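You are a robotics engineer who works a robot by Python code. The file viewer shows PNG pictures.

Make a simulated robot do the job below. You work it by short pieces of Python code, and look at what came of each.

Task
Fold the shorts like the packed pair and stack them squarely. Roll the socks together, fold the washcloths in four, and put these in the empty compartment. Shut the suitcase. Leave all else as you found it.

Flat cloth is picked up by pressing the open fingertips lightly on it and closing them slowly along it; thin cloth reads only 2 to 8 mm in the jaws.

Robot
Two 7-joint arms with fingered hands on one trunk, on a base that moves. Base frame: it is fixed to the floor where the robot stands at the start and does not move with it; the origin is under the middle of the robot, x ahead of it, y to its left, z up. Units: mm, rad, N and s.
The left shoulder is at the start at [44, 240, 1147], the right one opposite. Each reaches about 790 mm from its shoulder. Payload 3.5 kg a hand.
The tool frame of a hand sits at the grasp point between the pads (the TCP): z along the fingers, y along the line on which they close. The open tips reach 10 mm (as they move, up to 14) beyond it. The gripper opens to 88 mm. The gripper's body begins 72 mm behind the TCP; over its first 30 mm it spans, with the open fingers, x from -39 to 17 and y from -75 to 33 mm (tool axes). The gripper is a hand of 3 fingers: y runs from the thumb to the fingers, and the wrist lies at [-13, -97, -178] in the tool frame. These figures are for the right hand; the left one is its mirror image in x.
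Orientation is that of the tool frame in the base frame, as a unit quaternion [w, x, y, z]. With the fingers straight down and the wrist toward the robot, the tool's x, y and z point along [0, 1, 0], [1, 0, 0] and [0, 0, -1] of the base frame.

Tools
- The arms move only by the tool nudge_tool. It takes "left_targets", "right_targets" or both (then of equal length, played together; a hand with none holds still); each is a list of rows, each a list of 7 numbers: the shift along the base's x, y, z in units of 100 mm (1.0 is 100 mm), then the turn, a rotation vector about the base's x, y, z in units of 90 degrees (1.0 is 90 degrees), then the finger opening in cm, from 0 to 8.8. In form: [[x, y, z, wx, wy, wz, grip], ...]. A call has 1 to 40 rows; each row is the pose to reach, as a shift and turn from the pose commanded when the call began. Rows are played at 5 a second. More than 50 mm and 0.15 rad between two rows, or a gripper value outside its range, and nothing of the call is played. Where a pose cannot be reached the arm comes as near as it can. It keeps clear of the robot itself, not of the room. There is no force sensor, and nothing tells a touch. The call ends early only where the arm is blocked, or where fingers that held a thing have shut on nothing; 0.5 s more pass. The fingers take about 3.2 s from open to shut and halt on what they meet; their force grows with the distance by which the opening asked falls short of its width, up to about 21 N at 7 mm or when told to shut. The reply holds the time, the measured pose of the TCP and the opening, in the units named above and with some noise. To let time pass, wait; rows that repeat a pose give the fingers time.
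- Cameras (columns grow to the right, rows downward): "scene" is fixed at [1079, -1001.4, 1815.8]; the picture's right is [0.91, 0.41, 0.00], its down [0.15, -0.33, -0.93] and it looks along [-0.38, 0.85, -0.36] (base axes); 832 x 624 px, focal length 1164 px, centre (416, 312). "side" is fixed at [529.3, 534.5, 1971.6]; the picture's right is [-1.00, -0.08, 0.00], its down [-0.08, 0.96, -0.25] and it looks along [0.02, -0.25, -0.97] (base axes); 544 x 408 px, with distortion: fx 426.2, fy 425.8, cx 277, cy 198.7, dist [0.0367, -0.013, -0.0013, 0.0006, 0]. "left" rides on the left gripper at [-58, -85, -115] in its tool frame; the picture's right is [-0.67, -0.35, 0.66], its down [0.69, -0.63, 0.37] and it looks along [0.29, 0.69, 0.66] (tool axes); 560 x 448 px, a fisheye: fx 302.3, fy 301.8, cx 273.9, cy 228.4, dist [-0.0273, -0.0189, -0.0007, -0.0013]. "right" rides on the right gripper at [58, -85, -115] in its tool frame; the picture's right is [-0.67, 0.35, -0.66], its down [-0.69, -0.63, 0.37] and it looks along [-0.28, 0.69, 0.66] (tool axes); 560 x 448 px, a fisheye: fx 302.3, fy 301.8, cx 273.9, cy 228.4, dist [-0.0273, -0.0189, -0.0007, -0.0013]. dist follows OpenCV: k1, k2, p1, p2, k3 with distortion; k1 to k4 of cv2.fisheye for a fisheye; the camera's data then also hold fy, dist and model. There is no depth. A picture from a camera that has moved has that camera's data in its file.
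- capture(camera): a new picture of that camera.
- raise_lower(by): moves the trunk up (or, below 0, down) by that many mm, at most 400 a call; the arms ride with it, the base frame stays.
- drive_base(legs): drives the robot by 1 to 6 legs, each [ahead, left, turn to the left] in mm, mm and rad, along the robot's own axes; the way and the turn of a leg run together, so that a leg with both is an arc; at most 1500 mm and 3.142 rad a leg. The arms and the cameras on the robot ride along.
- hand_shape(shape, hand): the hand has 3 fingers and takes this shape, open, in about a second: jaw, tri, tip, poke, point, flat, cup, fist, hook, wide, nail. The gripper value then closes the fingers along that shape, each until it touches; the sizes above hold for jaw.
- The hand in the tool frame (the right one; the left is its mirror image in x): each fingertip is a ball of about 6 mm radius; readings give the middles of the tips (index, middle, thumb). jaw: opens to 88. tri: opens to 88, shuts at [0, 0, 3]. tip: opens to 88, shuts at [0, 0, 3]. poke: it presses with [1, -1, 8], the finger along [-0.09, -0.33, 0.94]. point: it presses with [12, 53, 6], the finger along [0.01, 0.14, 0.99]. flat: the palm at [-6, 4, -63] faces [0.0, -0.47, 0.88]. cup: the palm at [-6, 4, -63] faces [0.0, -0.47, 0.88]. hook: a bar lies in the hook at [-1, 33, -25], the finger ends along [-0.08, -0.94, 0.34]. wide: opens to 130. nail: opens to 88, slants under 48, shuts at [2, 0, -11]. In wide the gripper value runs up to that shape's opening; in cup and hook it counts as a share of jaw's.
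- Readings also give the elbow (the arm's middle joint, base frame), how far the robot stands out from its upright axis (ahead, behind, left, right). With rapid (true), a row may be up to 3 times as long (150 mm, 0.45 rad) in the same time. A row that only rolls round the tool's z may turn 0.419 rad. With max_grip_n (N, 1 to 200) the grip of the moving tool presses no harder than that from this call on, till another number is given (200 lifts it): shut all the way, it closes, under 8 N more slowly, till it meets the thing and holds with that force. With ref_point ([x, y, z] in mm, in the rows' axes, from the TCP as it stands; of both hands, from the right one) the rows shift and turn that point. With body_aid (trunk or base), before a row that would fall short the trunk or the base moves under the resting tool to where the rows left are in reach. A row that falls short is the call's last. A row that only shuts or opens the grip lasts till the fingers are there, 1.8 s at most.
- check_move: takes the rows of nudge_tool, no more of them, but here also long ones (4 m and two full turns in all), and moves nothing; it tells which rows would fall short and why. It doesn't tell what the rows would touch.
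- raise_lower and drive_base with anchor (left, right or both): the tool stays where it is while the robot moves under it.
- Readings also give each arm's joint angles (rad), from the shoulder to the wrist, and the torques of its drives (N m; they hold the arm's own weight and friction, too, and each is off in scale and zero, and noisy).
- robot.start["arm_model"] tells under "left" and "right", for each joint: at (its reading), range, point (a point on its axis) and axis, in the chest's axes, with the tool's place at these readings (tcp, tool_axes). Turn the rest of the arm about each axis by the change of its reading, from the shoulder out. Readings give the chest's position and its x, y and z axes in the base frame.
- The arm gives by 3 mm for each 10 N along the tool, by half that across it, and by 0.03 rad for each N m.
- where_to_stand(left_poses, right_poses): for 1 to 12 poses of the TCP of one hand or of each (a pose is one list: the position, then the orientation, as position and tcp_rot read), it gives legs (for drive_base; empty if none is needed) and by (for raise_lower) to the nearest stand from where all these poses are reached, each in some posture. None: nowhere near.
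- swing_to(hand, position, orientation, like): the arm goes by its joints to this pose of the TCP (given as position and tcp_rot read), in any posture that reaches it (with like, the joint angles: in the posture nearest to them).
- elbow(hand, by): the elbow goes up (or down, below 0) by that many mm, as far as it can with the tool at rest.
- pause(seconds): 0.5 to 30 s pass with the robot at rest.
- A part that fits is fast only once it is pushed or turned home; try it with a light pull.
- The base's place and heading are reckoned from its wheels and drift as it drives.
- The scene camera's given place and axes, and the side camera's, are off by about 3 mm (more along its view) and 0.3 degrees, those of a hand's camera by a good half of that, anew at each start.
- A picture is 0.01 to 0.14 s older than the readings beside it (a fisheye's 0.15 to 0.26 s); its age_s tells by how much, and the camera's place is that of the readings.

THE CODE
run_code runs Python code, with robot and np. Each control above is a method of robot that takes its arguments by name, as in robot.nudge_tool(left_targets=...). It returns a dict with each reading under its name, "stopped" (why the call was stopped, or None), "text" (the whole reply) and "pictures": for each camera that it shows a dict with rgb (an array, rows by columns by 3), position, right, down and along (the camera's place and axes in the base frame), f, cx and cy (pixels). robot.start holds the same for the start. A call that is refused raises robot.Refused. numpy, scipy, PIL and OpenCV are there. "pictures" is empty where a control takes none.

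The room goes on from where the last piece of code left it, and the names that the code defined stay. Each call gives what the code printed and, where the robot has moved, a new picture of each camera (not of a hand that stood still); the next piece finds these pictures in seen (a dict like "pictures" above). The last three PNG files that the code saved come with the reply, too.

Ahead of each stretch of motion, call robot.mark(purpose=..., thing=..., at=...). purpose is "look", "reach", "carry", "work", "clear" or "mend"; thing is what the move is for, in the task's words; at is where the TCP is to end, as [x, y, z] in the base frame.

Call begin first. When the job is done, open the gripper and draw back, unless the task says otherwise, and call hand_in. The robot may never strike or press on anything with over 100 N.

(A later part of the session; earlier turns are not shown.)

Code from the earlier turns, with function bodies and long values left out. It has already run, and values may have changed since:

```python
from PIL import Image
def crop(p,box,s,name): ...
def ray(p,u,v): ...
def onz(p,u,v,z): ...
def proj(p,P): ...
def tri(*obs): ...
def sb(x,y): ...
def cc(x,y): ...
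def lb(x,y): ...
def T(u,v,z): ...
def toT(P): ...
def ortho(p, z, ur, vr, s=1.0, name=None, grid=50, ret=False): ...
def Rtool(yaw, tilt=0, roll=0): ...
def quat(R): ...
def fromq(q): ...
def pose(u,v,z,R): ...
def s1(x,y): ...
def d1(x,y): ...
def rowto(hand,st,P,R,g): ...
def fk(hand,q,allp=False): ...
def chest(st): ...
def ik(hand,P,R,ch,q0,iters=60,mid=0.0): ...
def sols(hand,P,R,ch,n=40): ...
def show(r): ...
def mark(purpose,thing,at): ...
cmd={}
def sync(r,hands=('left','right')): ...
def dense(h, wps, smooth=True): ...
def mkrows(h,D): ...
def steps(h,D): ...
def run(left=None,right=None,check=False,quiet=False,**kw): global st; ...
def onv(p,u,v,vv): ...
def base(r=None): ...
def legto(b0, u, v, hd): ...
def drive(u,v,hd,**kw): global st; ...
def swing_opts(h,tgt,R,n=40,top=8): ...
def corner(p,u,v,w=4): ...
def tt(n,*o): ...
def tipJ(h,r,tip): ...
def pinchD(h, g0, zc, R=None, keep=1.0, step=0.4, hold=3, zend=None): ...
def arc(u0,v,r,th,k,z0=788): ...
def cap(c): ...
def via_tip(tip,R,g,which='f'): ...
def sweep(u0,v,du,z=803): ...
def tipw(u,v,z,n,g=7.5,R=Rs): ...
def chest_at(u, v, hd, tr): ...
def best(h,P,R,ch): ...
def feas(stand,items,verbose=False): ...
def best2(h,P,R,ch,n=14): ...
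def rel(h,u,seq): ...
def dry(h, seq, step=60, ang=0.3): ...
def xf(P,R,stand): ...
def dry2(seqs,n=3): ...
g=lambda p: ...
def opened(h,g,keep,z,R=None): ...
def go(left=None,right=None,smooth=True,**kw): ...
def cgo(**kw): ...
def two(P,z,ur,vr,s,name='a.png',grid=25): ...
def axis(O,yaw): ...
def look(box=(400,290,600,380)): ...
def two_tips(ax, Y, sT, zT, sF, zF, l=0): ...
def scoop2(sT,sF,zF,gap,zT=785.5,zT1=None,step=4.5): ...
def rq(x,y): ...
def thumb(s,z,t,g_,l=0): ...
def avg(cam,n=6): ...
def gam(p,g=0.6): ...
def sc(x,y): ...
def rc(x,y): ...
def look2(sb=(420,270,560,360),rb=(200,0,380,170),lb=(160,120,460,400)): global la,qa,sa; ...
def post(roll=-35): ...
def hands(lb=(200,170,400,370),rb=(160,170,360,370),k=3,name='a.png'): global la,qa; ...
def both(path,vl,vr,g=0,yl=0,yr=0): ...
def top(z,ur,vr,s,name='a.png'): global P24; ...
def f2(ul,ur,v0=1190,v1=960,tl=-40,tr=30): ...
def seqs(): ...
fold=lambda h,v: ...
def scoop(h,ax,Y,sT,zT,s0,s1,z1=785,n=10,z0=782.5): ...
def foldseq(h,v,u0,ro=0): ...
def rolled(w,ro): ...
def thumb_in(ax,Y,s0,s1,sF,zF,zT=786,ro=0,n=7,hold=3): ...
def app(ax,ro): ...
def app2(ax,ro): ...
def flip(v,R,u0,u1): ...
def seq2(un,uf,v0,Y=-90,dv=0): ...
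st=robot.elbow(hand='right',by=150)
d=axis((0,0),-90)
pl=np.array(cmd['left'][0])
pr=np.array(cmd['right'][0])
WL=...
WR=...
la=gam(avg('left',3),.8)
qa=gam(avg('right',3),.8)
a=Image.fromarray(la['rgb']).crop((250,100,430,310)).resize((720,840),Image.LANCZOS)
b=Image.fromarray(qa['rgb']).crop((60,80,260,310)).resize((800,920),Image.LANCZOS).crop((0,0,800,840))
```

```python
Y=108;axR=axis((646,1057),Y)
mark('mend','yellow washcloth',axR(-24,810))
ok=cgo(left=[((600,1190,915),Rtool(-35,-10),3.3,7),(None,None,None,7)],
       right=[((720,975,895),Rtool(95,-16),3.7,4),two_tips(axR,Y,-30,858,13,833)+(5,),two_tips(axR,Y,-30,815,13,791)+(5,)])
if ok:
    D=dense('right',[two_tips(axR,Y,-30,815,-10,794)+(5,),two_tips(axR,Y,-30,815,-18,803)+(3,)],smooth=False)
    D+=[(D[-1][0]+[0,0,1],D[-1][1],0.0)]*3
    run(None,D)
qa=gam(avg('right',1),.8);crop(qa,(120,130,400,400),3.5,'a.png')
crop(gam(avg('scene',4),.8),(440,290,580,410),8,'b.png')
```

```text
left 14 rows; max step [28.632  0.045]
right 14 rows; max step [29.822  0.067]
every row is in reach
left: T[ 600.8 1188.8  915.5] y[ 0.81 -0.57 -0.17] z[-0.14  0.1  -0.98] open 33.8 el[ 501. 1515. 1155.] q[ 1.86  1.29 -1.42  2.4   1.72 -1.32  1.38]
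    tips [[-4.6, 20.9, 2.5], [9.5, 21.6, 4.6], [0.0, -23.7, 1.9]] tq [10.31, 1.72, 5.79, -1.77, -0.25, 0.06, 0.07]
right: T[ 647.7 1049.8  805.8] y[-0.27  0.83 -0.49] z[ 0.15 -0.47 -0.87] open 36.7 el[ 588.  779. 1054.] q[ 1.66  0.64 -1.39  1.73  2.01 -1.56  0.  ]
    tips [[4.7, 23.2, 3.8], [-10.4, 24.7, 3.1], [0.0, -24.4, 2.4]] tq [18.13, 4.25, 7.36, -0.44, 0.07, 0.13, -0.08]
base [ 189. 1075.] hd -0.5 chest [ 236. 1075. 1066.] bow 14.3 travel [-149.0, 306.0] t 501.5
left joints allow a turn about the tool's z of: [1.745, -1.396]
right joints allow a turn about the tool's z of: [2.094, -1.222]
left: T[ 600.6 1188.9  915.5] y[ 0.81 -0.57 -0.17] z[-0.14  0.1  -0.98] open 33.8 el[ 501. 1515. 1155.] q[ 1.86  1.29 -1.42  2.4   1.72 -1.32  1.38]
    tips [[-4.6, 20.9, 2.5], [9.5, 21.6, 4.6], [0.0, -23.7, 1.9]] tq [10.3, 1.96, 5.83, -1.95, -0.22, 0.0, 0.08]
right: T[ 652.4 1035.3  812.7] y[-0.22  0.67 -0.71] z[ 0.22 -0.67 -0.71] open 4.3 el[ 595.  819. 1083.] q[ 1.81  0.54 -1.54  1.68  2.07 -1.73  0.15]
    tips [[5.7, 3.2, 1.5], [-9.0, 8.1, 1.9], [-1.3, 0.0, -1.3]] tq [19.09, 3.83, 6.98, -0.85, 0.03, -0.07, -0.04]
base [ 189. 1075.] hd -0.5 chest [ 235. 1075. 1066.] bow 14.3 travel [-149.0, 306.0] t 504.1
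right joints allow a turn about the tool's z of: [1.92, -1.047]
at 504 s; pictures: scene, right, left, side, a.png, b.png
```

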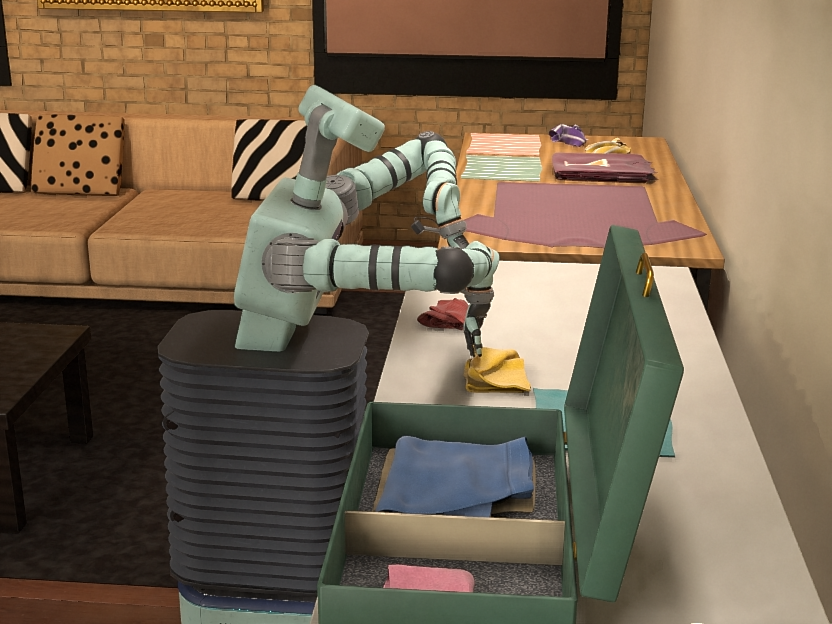

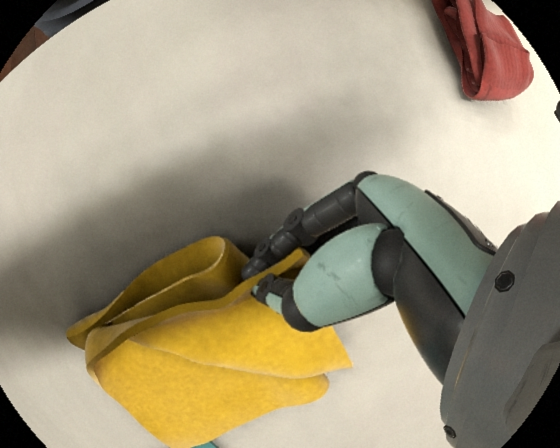

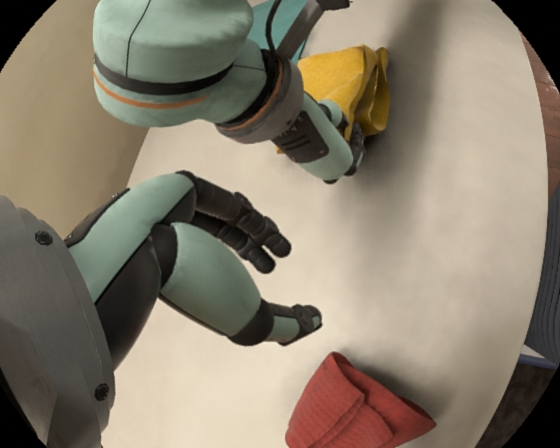

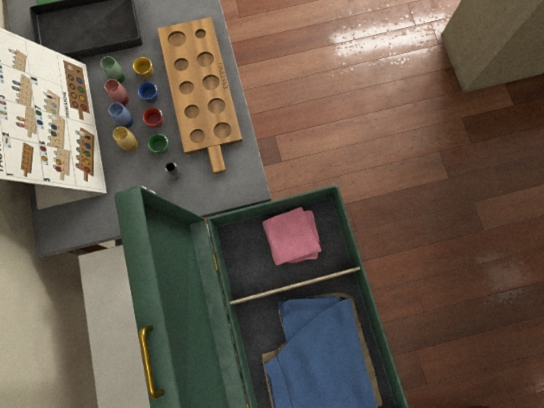

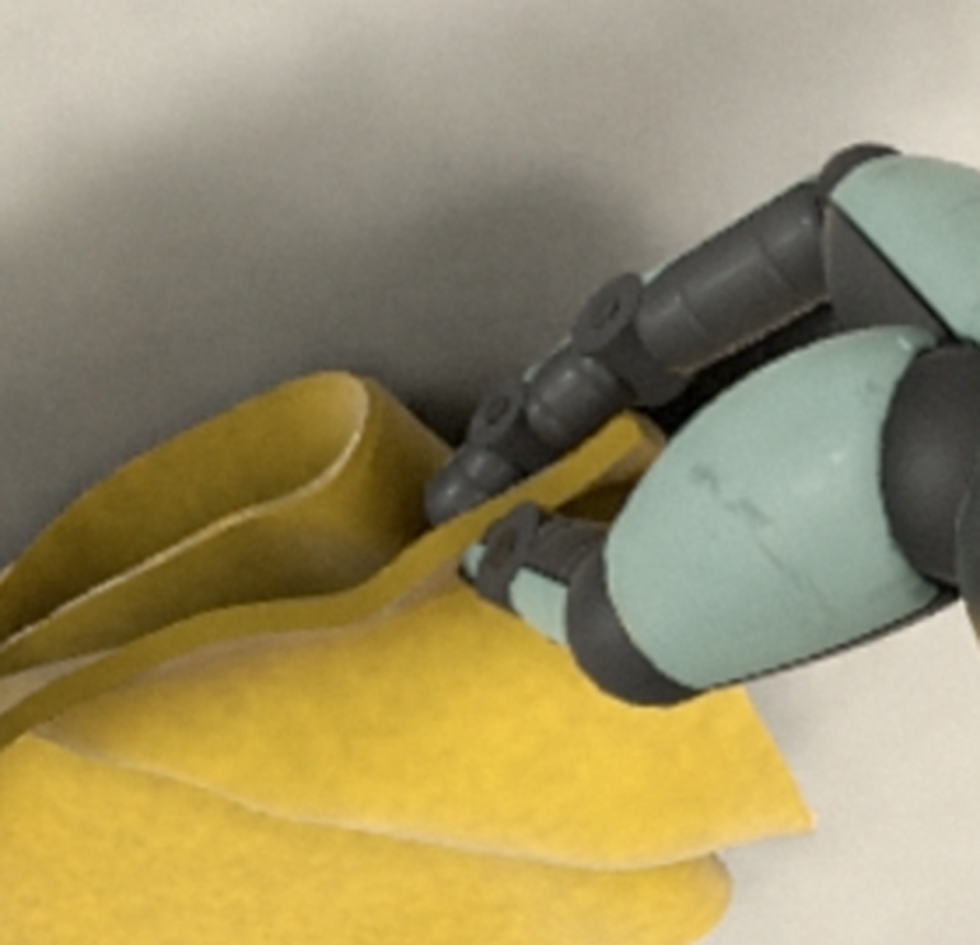

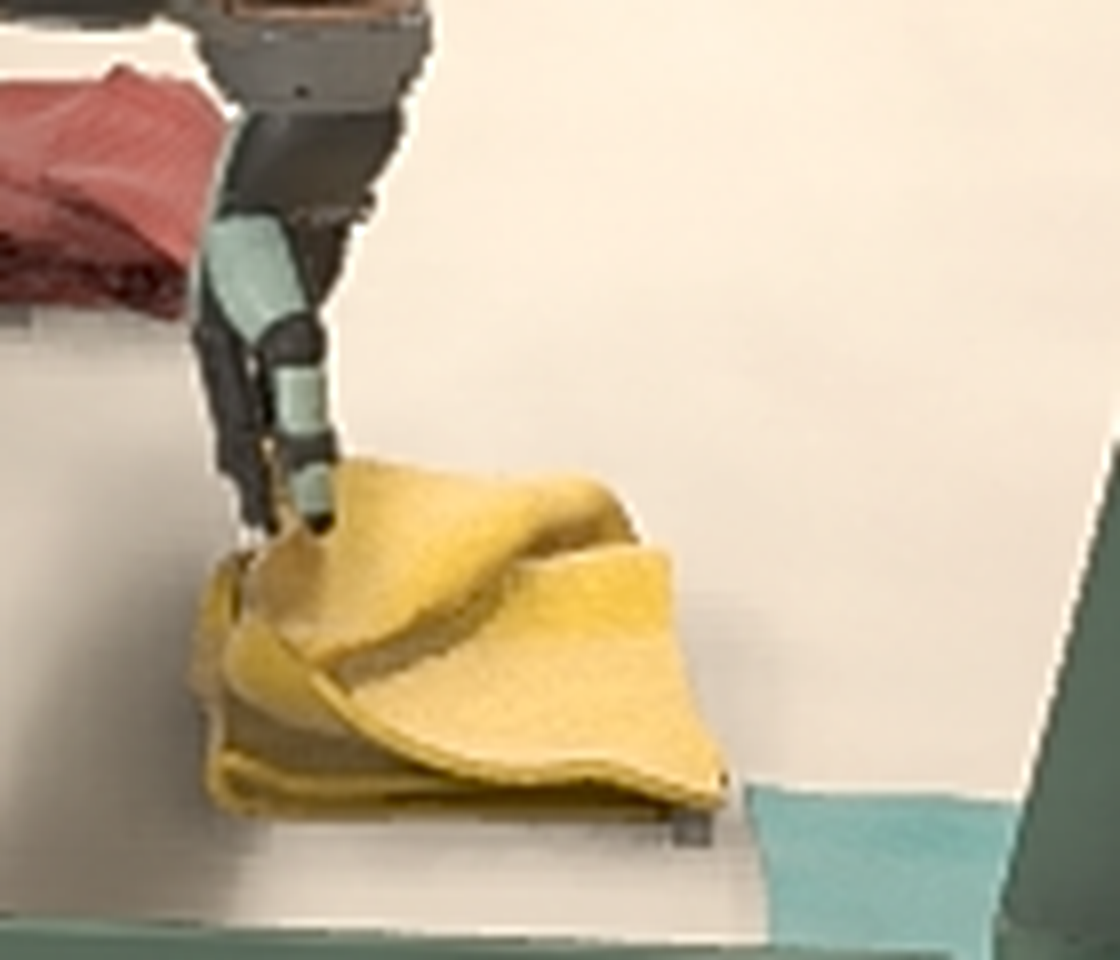

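```python
mark('mend','yellow washcloth',(728,926,808))
ok=cgo(right=[((664,1020,845),Rtool(110,-32),0,3),((688,985,866),Rtool(112,-12),0,4),((715,945,848),Rtool(113,8),0,4),((728,926,809),Rtool(113,16),0,4)])
la=gam(avg('left',1),.8);crop(la,(200,0,440,200),4,'a.png')
crop(gam(avg('scene',4),.8),(440,290,580,410),8,'b.png')
```

```text
right 15 rows; max step [16.179  0.088]
every row is in reach
left: T[ 600.6 1188.1  915.7] y[ 0.81 -0.57 -0.17] z[-0.14  0.1  -0.98] open 33.8 el[ 501. 1515. 1155.] q[ 1.86  1.29 -1.41  2.4   1.73 -1.32  1.38]
    tips [[-4.6, 20.9, 2.5], [9.5, 21.6, 4.6], [0.0, -23.7, 1.9]] tq [10.08, 1.91, 5.78, -1.77, -0.32, 0.08, 0.12]
right: T[727.7 923.9 809.5] y[-0.38  0.88  0.28] z[-0.1   0.26 -0.96] open 2.2 el[530. 677. 976.] q[ 1.22  0.87 -0.9   1.23  2.71 -1.73 -1.  ]
    tips [[4.6, 3.3, 2.1], [-9.8, 7.1, 3.0], [-2.1, -0.1, -0.6]] tq [19.44, 6.23, 6.18, 0.38, 0.45, 0.14, 0.04]
base [ 189. 1075.] hd -0.5 chest [ 236. 1074. 1066.] bow 14.3 travel [-149.0, 306.0] t 507.8
right joints allow a turn about the tool's z of: [3.142, -0.524]
at 508 s; pictures: scene, right, side, a.png, b.png
```

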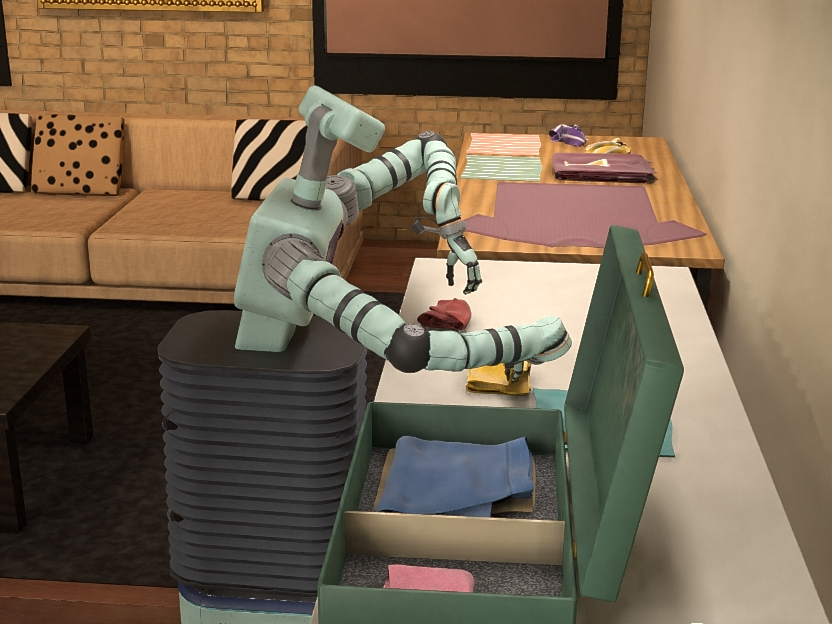

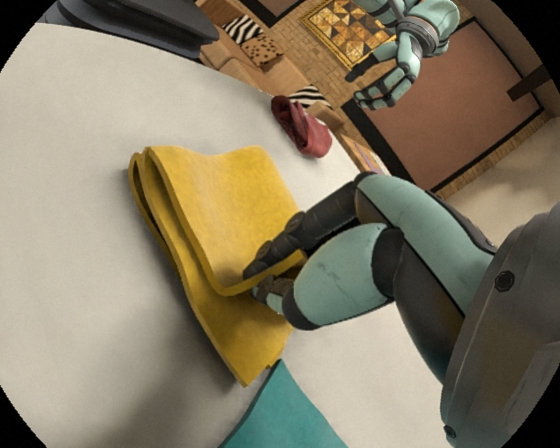

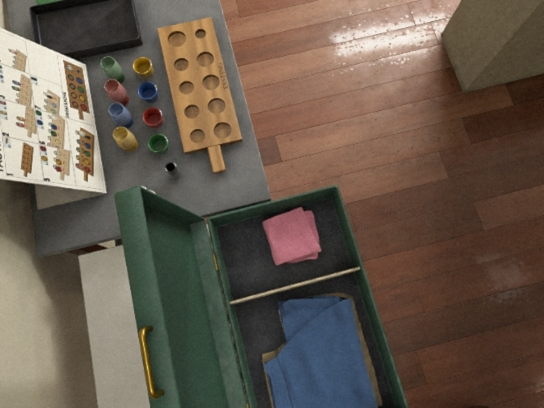

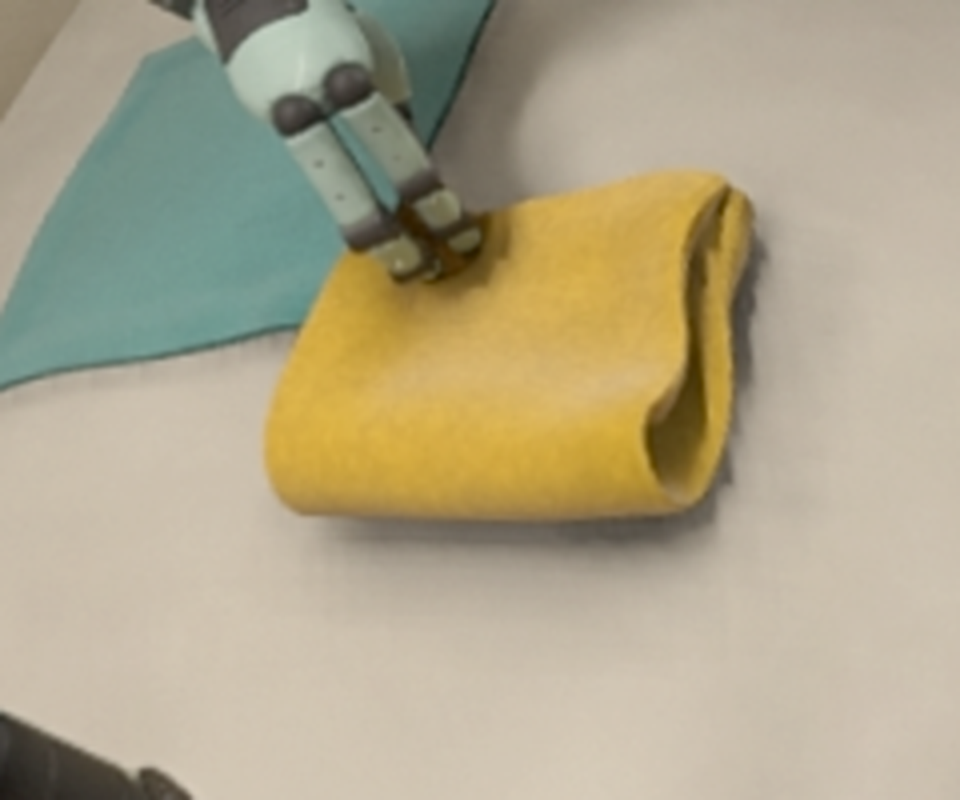

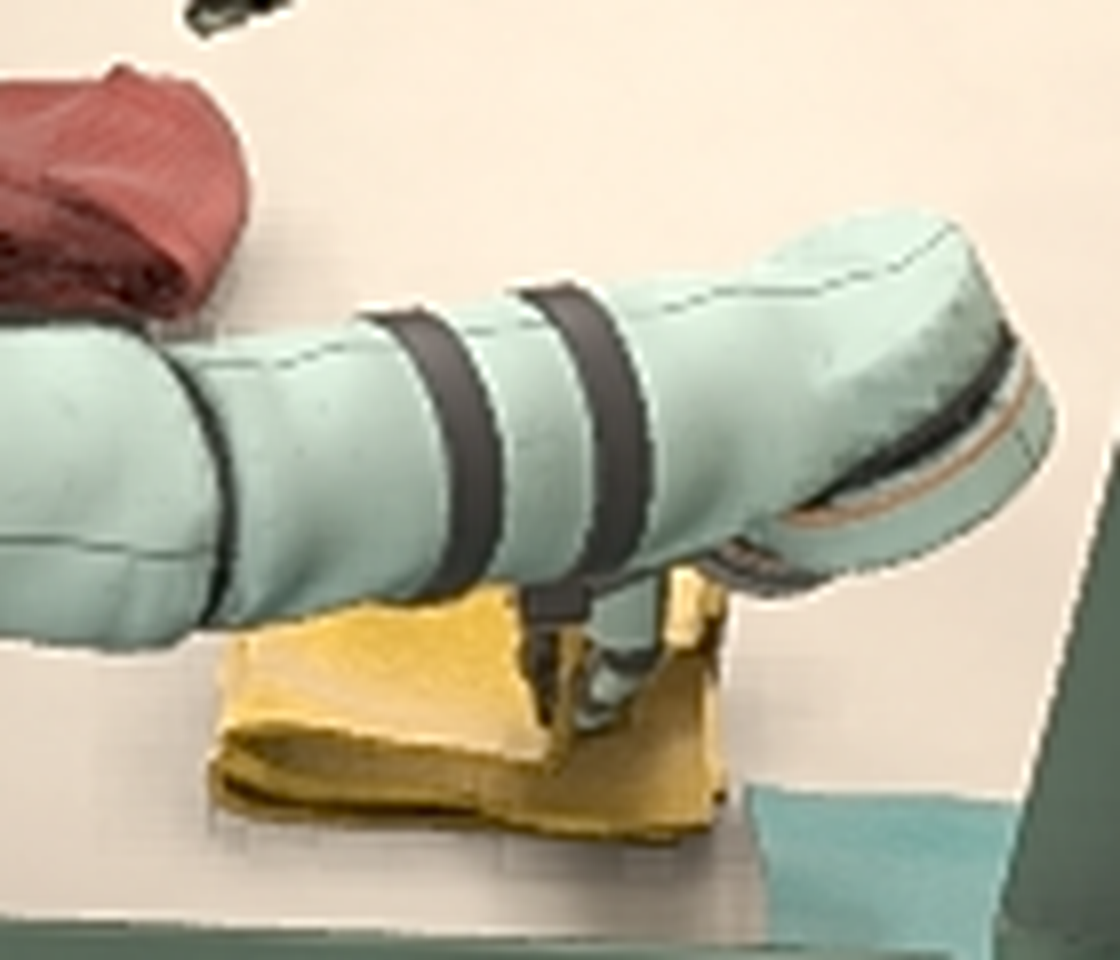

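```python
mark('clear','yellow washcloth',(745,900,860))
d=axis((0,0),-58);pr=np.array(cmd['right'][0])
ok=cgo(right=[(pr+d(4,2),None,1.2,3),(pr+d(10,6),None,2.0,3),(pr+d(28,16),Rtool(110,14),2.4,3),(pr+d(26,60),Rtool(102,4),3.2,3),((695,1010,868),Rtool(88,-14),4.6,6)])
top(795,(600,800),(870,1100),3)
crop(gam(avg('scene',4),.8),(440,290,580,410),8,'b.png')
```

```text
right 18 rows; max step [27.744  0.074]
every row is in reach
left: T[ 600.6 1188.6  915.5] y[ 0.81 -0.57 -0.17] z[-0.14  0.1  -0.98] open 33.8 el[ 501. 1515. 1155.] q[ 1.86  1.29 -1.42  2.4   1.73 -1.32  1.38]
    tips [[-4.6, 20.9, 2.5], [9.5, 21.6, 4.6], [0.0, -23.7, 1.9]] tq [9.99, 2.51, 6.03, -1.43, -0.22, 0.05, 0.08]
right: T[ 694.1 1009.6  868.4] y[ 0.03  0.97 -0.24] z[-0.01 -0.24 -0.97] open 44.8 el[ 563.  707. 1050.] q[ 1.54  0.87 -1.11  1.73  2.09 -1.5   0.05]
    tips [[5.2, 29.2, 3.0], [-9.8, 28.9, 4.1], [-0.4, -30.3, 2.5]] tq [18.1, 5.11, 7.9, -0.28, 0.19, 0.29, -0.08]
base [ 189. 1075.] hd -0.5 chest [ 236. 1075. 1066.] bow 14.3 travel [-149.0, 306.0] t 511.8
right joints allow a turn about the tool's z of: [2.618, -1.047]
at 512 s; pictures: scene, right, side, a.png, b.png
```

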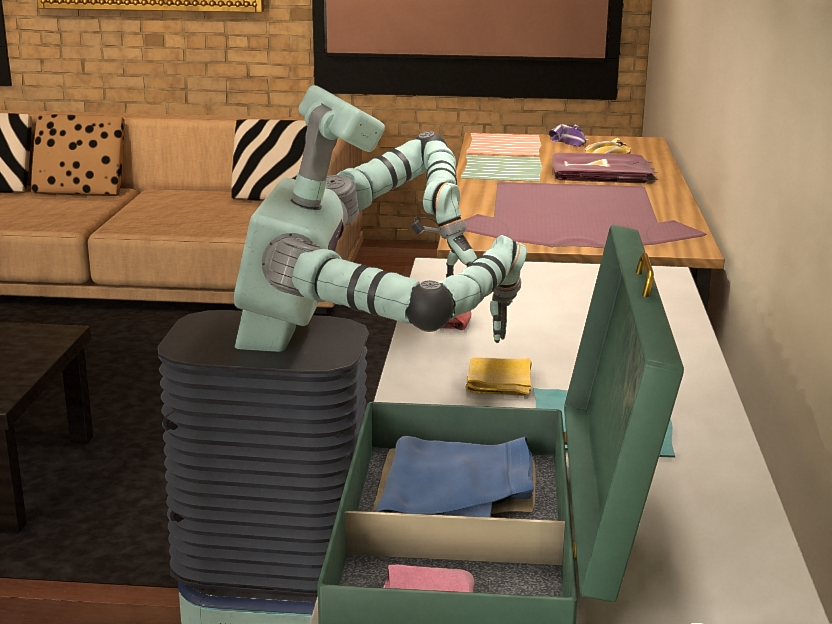

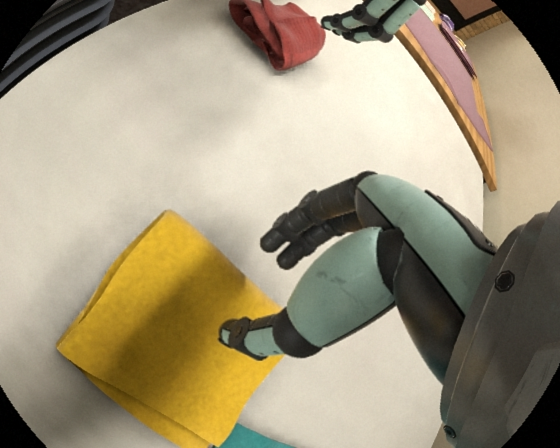

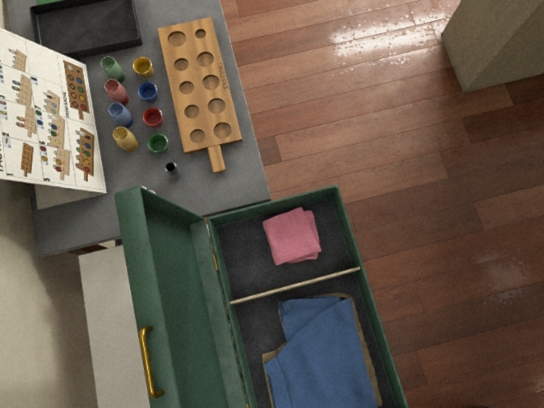

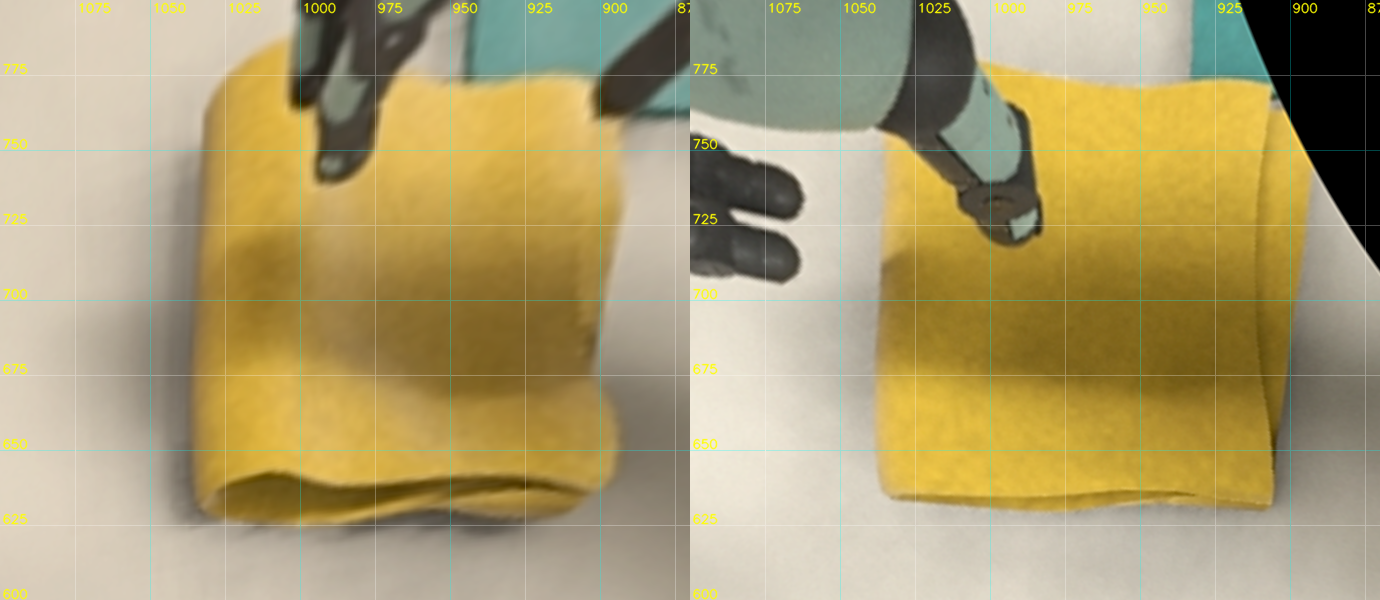

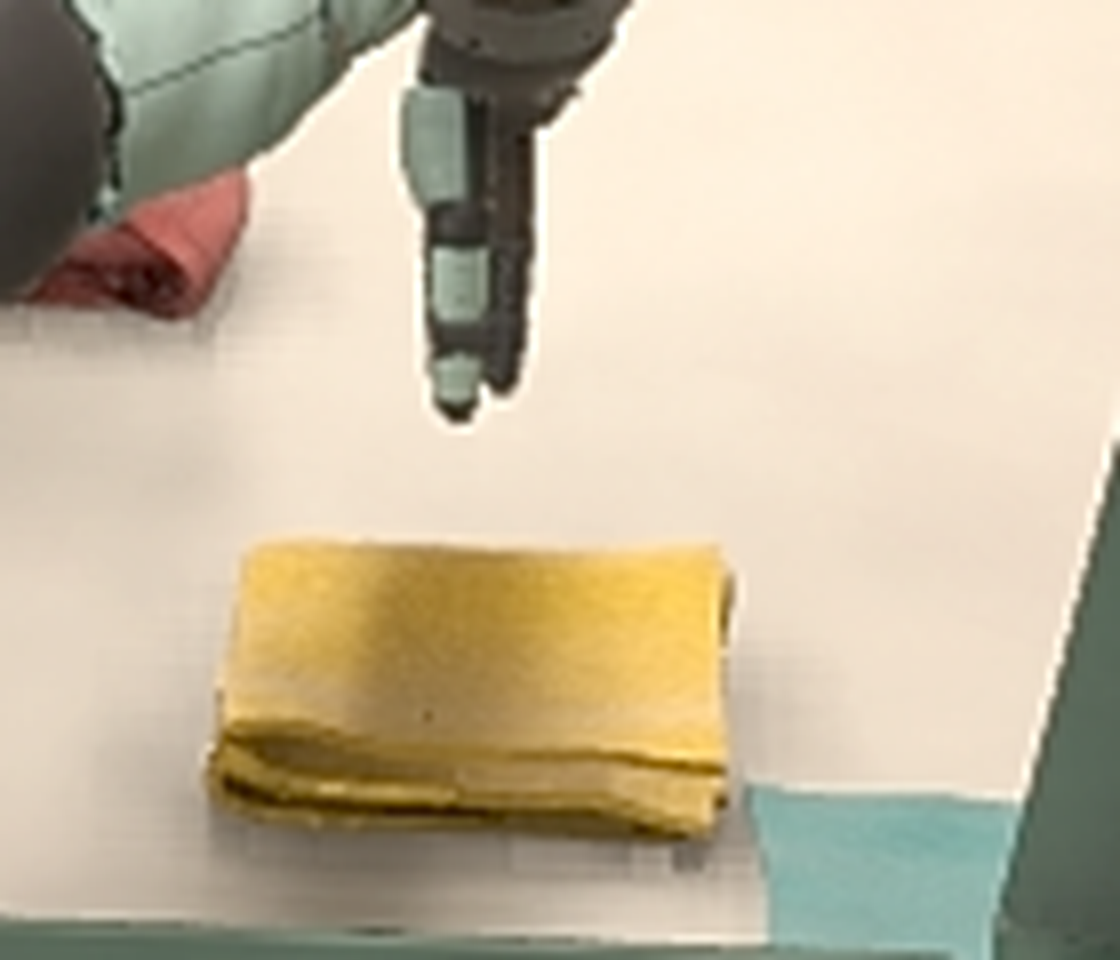

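```python
Y=88;axR=axis((700,1035),Y)
mark('reach','yellow washcloth',axR(-36,795))
ok=cgo(right=[two_tips(axR,Y,-50,816,13,799)+(4,),two_tips(axR,Y,-50,799.5,12,782.5)+(3,)])
if ok:
    run(None,scoop('right',axR,Y,-50,799.5,12,-27,n=11),quiet=True)
    mark('carry','yellow washcloth',(698,975,870))
    p=np.array(cmd['right'][0])
    cgo(right=[(p+[0,-1,3],None,0,2),(p+[0,-5,28],None,0,3),((698,972,870),Rtool(Y,-25),0,4)])
qa=gam(avg('right',1),.8);crop(qa,(60,130,400,440),3,'a.png')
crop(gam(avg('scene',3),.8),(440,290,580,410),8,'b.png')
crop(gam(avg('left',1),.8),(200,0,440,200),4,'c.png')
```

```text
right 7 rows; max step [19.534  0.005]
every row is in reach
left: T[ 600.2 1188.5  915.6] y[ 0.81 -0.57 -0.17] z[-0.14  0.1  -0.98] open 33.8 el[ 501. 1515. 1155.] q[ 1.86  1.29 -1.42  2.4   1.72 -1.32  1.38]
    tips [[-4.6, 20.9, 2.5], [9.5, 21.6, 4.6], [0.0, -23.7, 1.9]] tq [10.08, 1.41, 5.67, -2.15, -0.28, 0.03, 0.08]
right: T[ 698.6 1016.5  797.2] y[ 0.03  0.97 -0.26] z[-0.   -0.26 -0.97] open 52.0 el[ 562.  719. 1007.] q[ 1.42  0.78 -1.15  1.66  1.92 -1.42 -0.02]
    tips [[5.6, 31.1, 3.8], [-9.9, 32.1, 3.0], [0.3, -33.1, 3.0]] tq [13.81, 3.9, 3.1, -0.43, -0.22, -0.65, -0.13]
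base [ 189. 1075.] hd -0.5 chest [ 234. 1075. 1066.] bow 14.2 travel [-149.0, 306.0] t 513.7
right joints allow a turn about the tool's z of: [2.094, -1.396]
right 9 rows; max step [16.258  0.032]
every row is in reach
left: T[ 600.7 1188.3  915.5] y[ 0.81 -0.57 -0.17] z[-0.14  0.1  -0.98] open 33.8 el[ 501. 1515. 1155.] q[ 1.86  1.29 -1.42  2.4   1.73 -1.32  1.38]
    tips [[-4.6, 20.9, 2.5], [9.5, 21.6, 4.6], [0.0, -23.7, 1.9]] tq [10.61, 1.61, 5.9, -1.46, -0.23, 0.01, 0.11]
right: T[697.9 970.9 870.7] y[ 0.03  0.91 -0.42] z[-0.02 -0.42 -0.91] open 7.7 el[ 564.  707. 1073.] q[ 1.63  0.89 -1.21  1.71  2.15 -1.66  0.11]
    tips [[4.2, 10.0, 3.0], [-9.4, 9.5, 2.1], [0.0, -8.2, 2.4]] tq [19.6, 3.82, 7.4, -0.99, 0.15, 0.05, -0.05]
base [ 189. 1075.] hd -0.5 chest [ 236. 1075. 1066.] bow 14.3 travel [-149.0, 306.0] t 519.4
right joints allow a turn about the tool's z of: [2.443, -0.873]
at 520 s; pictures: scene, right, side, a.png, b.png, c.png
```

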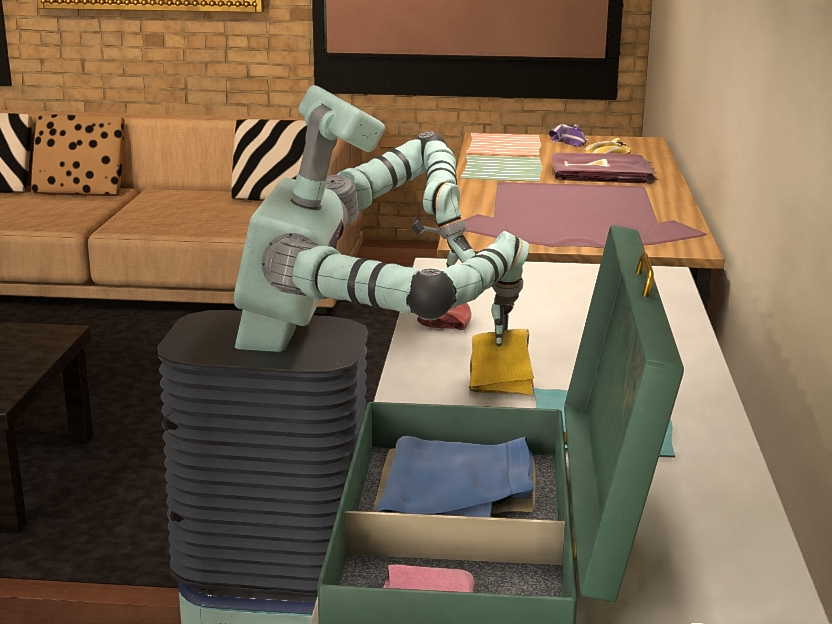

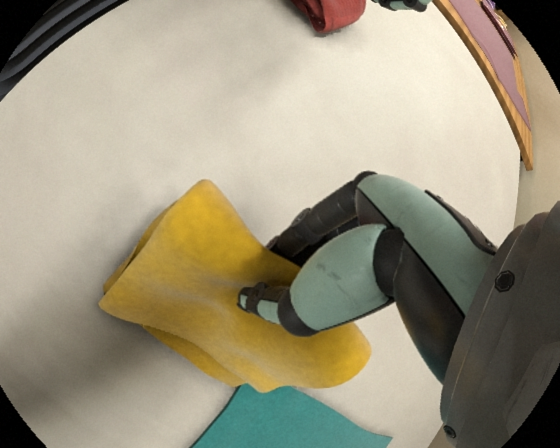

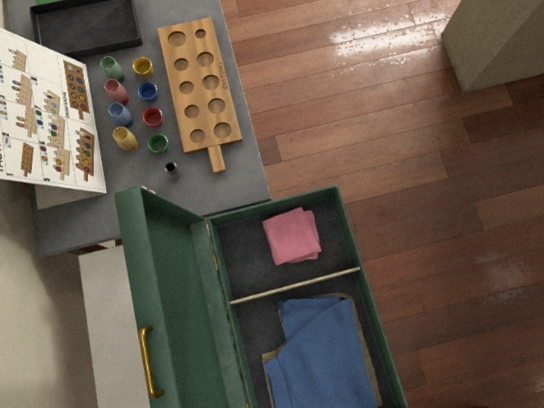

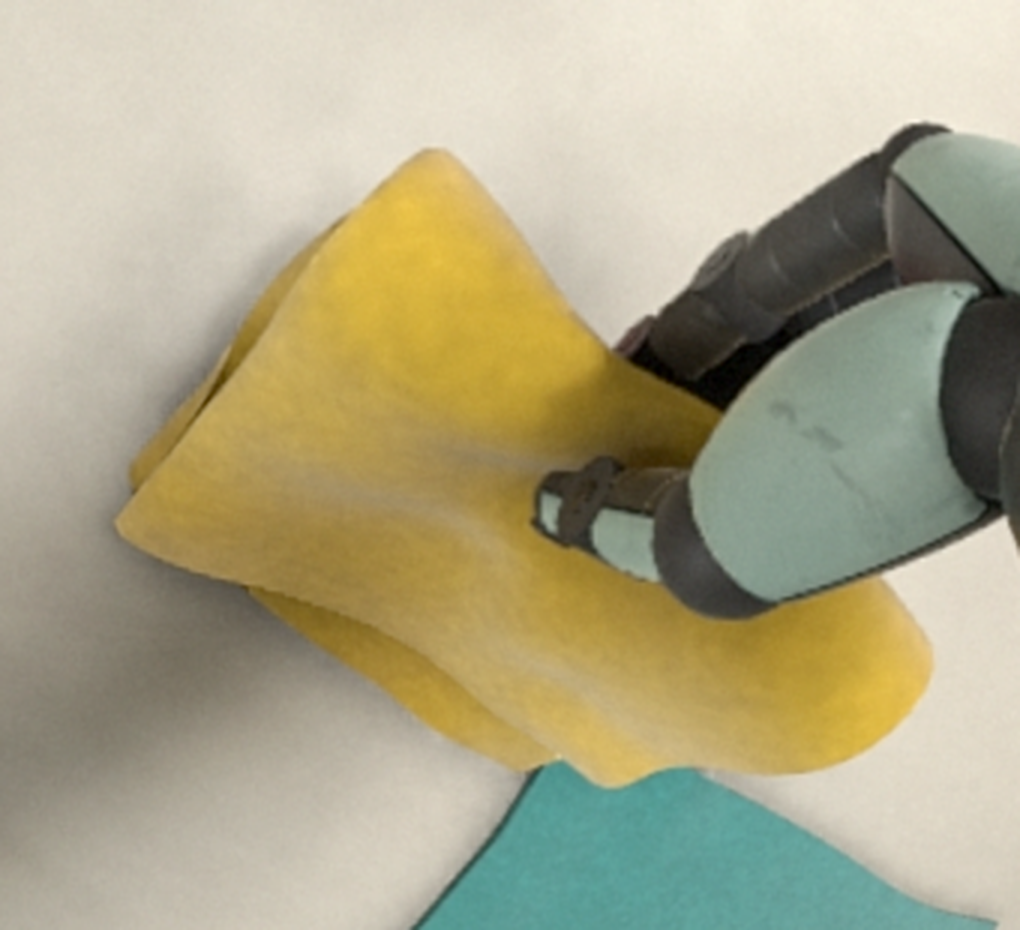

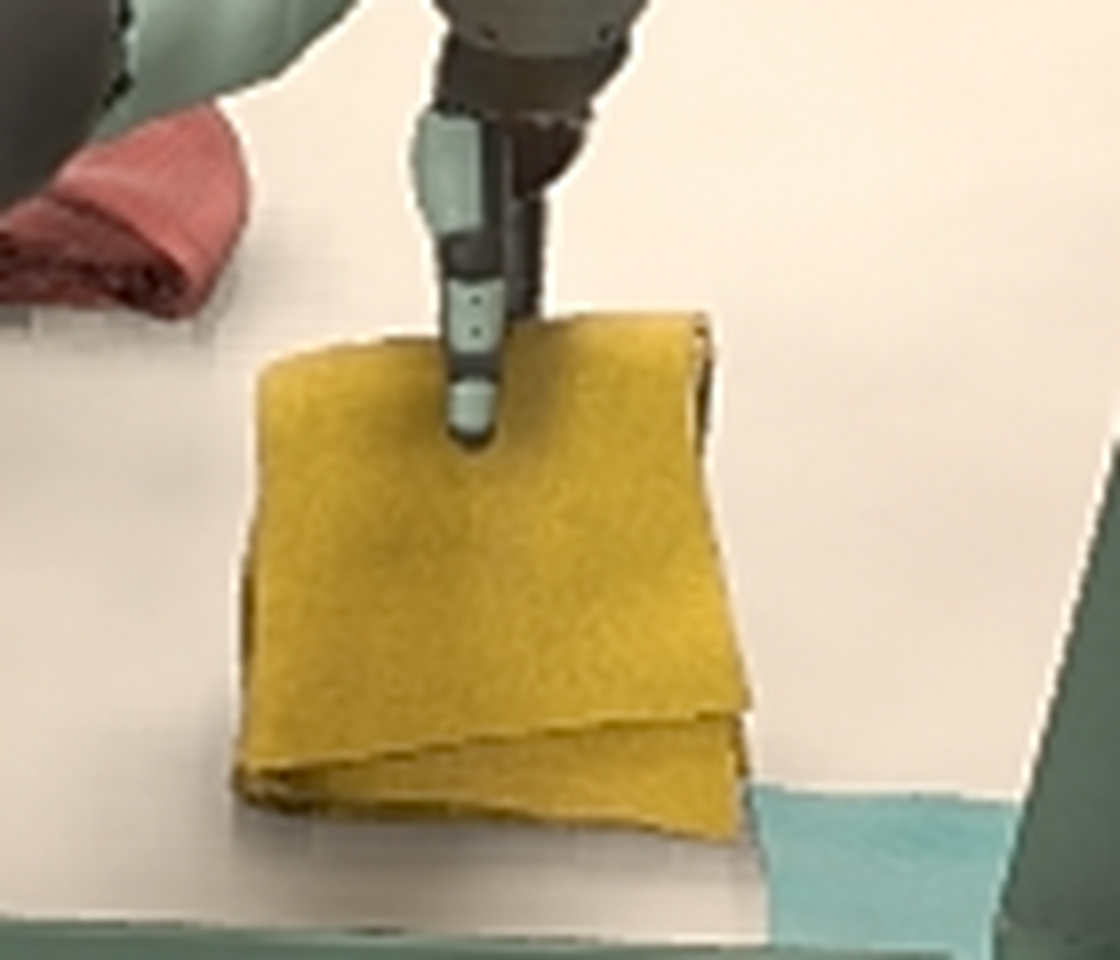

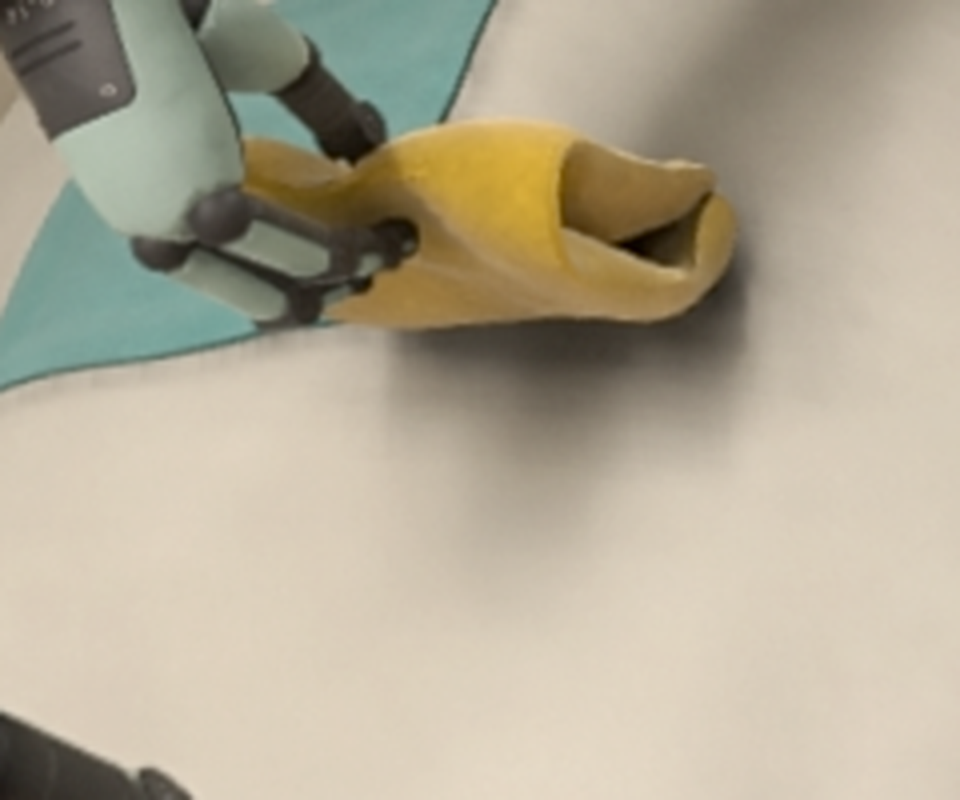

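```python
mark('carry','yellow washcloth',(655,130,825))
lay=[('right',(560,150,1030),Rtool(0,-35)),('right',(555,134,935),Rtool(0,-38)),('right',(655,130,825),Rtool(0,-32)),('right',(680,130,835),Rtool(0,-20))]
for sd in [(189,805,0,149),(189,760,0,149),(189,730,0,149)]: print(sd,feas(sd,lay))
ok=cgo(right=[((695,950,935),Rtool(78,-25),0,4),((650,850,1030),Rtool(8,-32),0,10)],left=[((700,1195,935),Rtool(-8,-8),3.4,14)])
crop(gam(avg('scene',2),.8),(400,200,600,420),4,'b.png')
```

```text
(189, 805, 0, 149) [0.33, 0.46, 0.47, 0.64]
(189, 760, 0, 149) [0.31, 0.43, 0.8, 0.93]
(189, 730, 0, 149) [0.3, 0.46, 0.78, 0.92]
left 14 rows; max step [7.293 0.034]
right 14 rows; max step [22.736  0.123]
every row is in reach
left: T[ 700.  1193.6  935.7] y[ 0.98 -0.14 -0.14] z[-0.14  0.02 -0.99] open 33.8 el[ 526. 1483. 1166.] q[ 1.95  1.17 -1.48  2.08  1.76 -1.47  1.71]
    tips [[-4.6, 20.9, 2.5], [9.5, 21.6, 4.6], [-0.1, -22.8, 2.4]] tq [12.78, 2.67, 6.73, -2.44, -0.29, -0.03, 0.09]
right: T[ 649.6  849.  1030.8] y[ 0.84  0.12 -0.53] z[-0.52 -0.08 -0.85] open 6.3 el[ 465.  627. 1205.] q[ 2.14  1.38 -1.5   1.86  2.56 -1.91  1.4 ]
    tips [[7.6, 7.6, 3.2], [-8.6, 10.0, 3.2], [-3.2, -7.5, 1.6]] tq [14.99, 0.38, 6.85, -2.45, 0.03, 0.07, -0.01]
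base [ 189. 1075.] hd -0.5 chest [ 235. 1074. 1066.] bow 14.3 travel [-149.0, 306.0] t 523.9
left joints allow a turn about the tool's z of: [1.92, -1.571]
right joints allow a turn about the tool's z of: [1.047, -0.698]
at 525 s; pictures: scene, right, left, side, b.png
```

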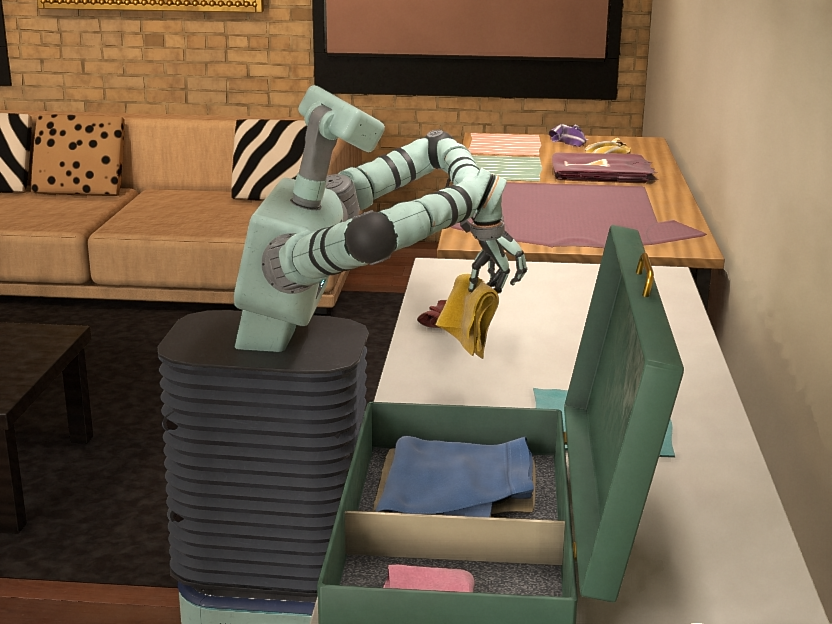

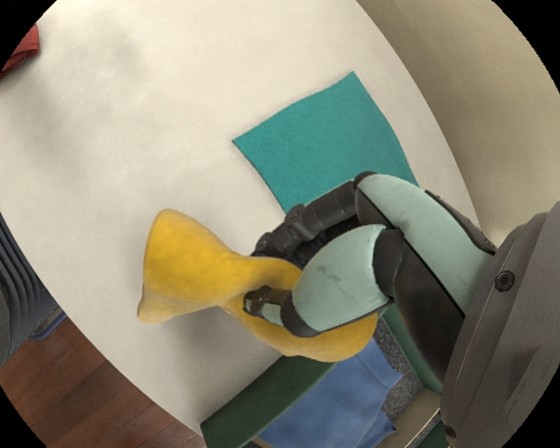

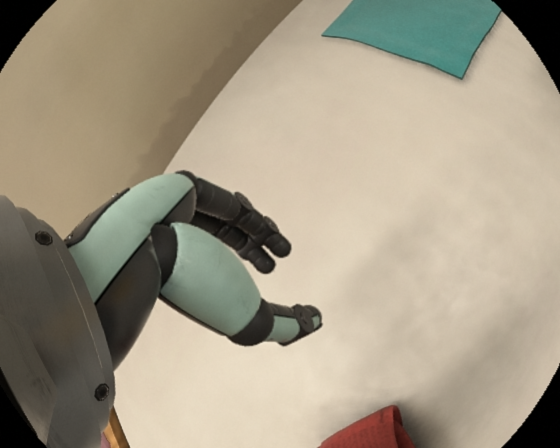

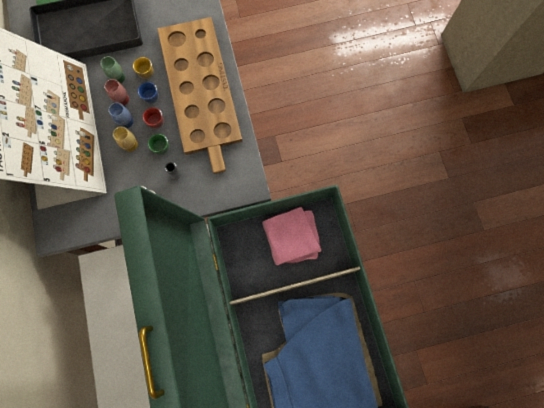

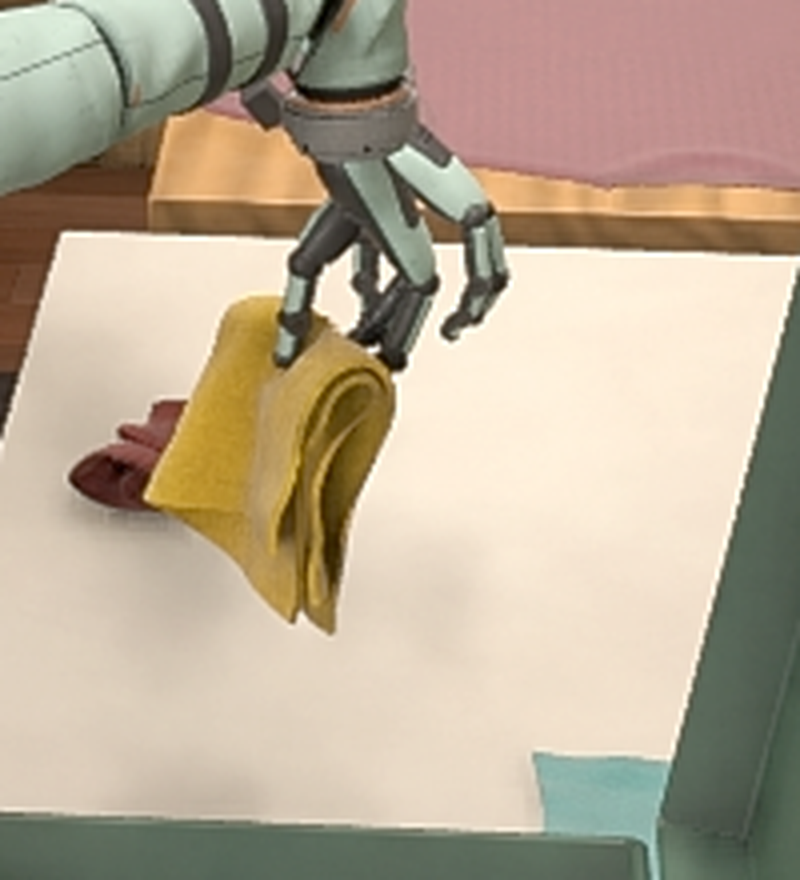

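```python
drive(189,785,0)
ok=cgo(right=[((575,152,1030),Rtool(-2,-35),0,12)])
da=avg('side',2);sa=avg('scene',2);qa=gam(avg('right',1),.7)
crop(gam(sa,.8),(280,330,640,624),3,'b.png')
a=ortho(qa,878,(400,900),(0,330),1.6,None,grid=50);b=ortho(qa,800,(400,900),(0,330),1.6,None,grid=50)
Image.fromarray(np.hstack([a,b])).save('a.png')
```

```text
leg [   1.407 -289.521    0.009]
left: T[702.5 906.5 935.9] y[ 0.98 -0.13 -0.14] z[-0.14  0.02 -0.99] open 33.8 el[ 526. 1195. 1166.] q[ 1.95  1.17 -1.48  2.08  1.76 -1.47  1.71]
    tips [[-4.6, 20.9, 2.5], [9.5, 21.6, 4.6], [-0.1, -22.8, 2.4]] tq [12.55, 2.73, 6.83, -1.8, -0.3, -0.01, 0.14]
right: T[ 655.7  561.5 1030. ] y[ 0.84  0.13 -0.53] z[-0.52 -0.08 -0.85] open 6.3 el[ 474.  339. 1205.] q[ 2.14  1.38 -1.5   1.86  2.56 -1.91  1.4 ]
    tips [[7.6, 7.6, 3.2], [-8.6, 10.0, 3.2], [-3.2, -7.5, 1.6]] tq [15.5, 1.11, 6.95, -2.25, 0.03, 0.09, -0.03]
base [193. 782.] hd 0.2 chest [ 239.  782. 1066.] bow 14.3 travel [-149.0, 305.0] t 527.2
right 12 rows; max step [34.784  0.016]
every row is in reach
left: T[702.4 907.3 935.8] y[ 0.98 -0.13 -0.14] z[-0.14  0.02 -0.99] open 33.8 el[ 525. 1195. 1166.] q[ 1.95  1.17 -1.48  2.08  1.76 -1.47  1.71]
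    tips [[-4.6, 20.9, 2.5], [9.5, 21.6, 4.6], [-0.1, -22.8, 2.4]] tq [12.78, 2.05, 6.65, -2.15, -0.31, -0.06, 0.11]
right: T[ 575.   152.7 1030.1] y[ 0.82 -0.03 -0.57] z[-0.57  0.02 -0.82] open 6.1 el[ 344.  266. 1166.] q[ 1.85  1.9  -1.49  1.11  2.57 -2.19  0.44]
    tips [[7.6, 7.6, 3.2], [-8.6, 10.0, 3.2], [-4.0, -8.2, 1.6]] tq [8.34, 1.37, 6.25, -1.27, -0.01, 0.11, -0.03]
base [193. 782.] hd 0.2 chest [ 239.  783. 1066.] bow 14.3 travel [-149.0, 305.0] t 530.7
right joints allow a turn about the tool's z of: [2.094, -0.349]
at 533 s; pictures: scene, right, left, side, b.png, a.png
```

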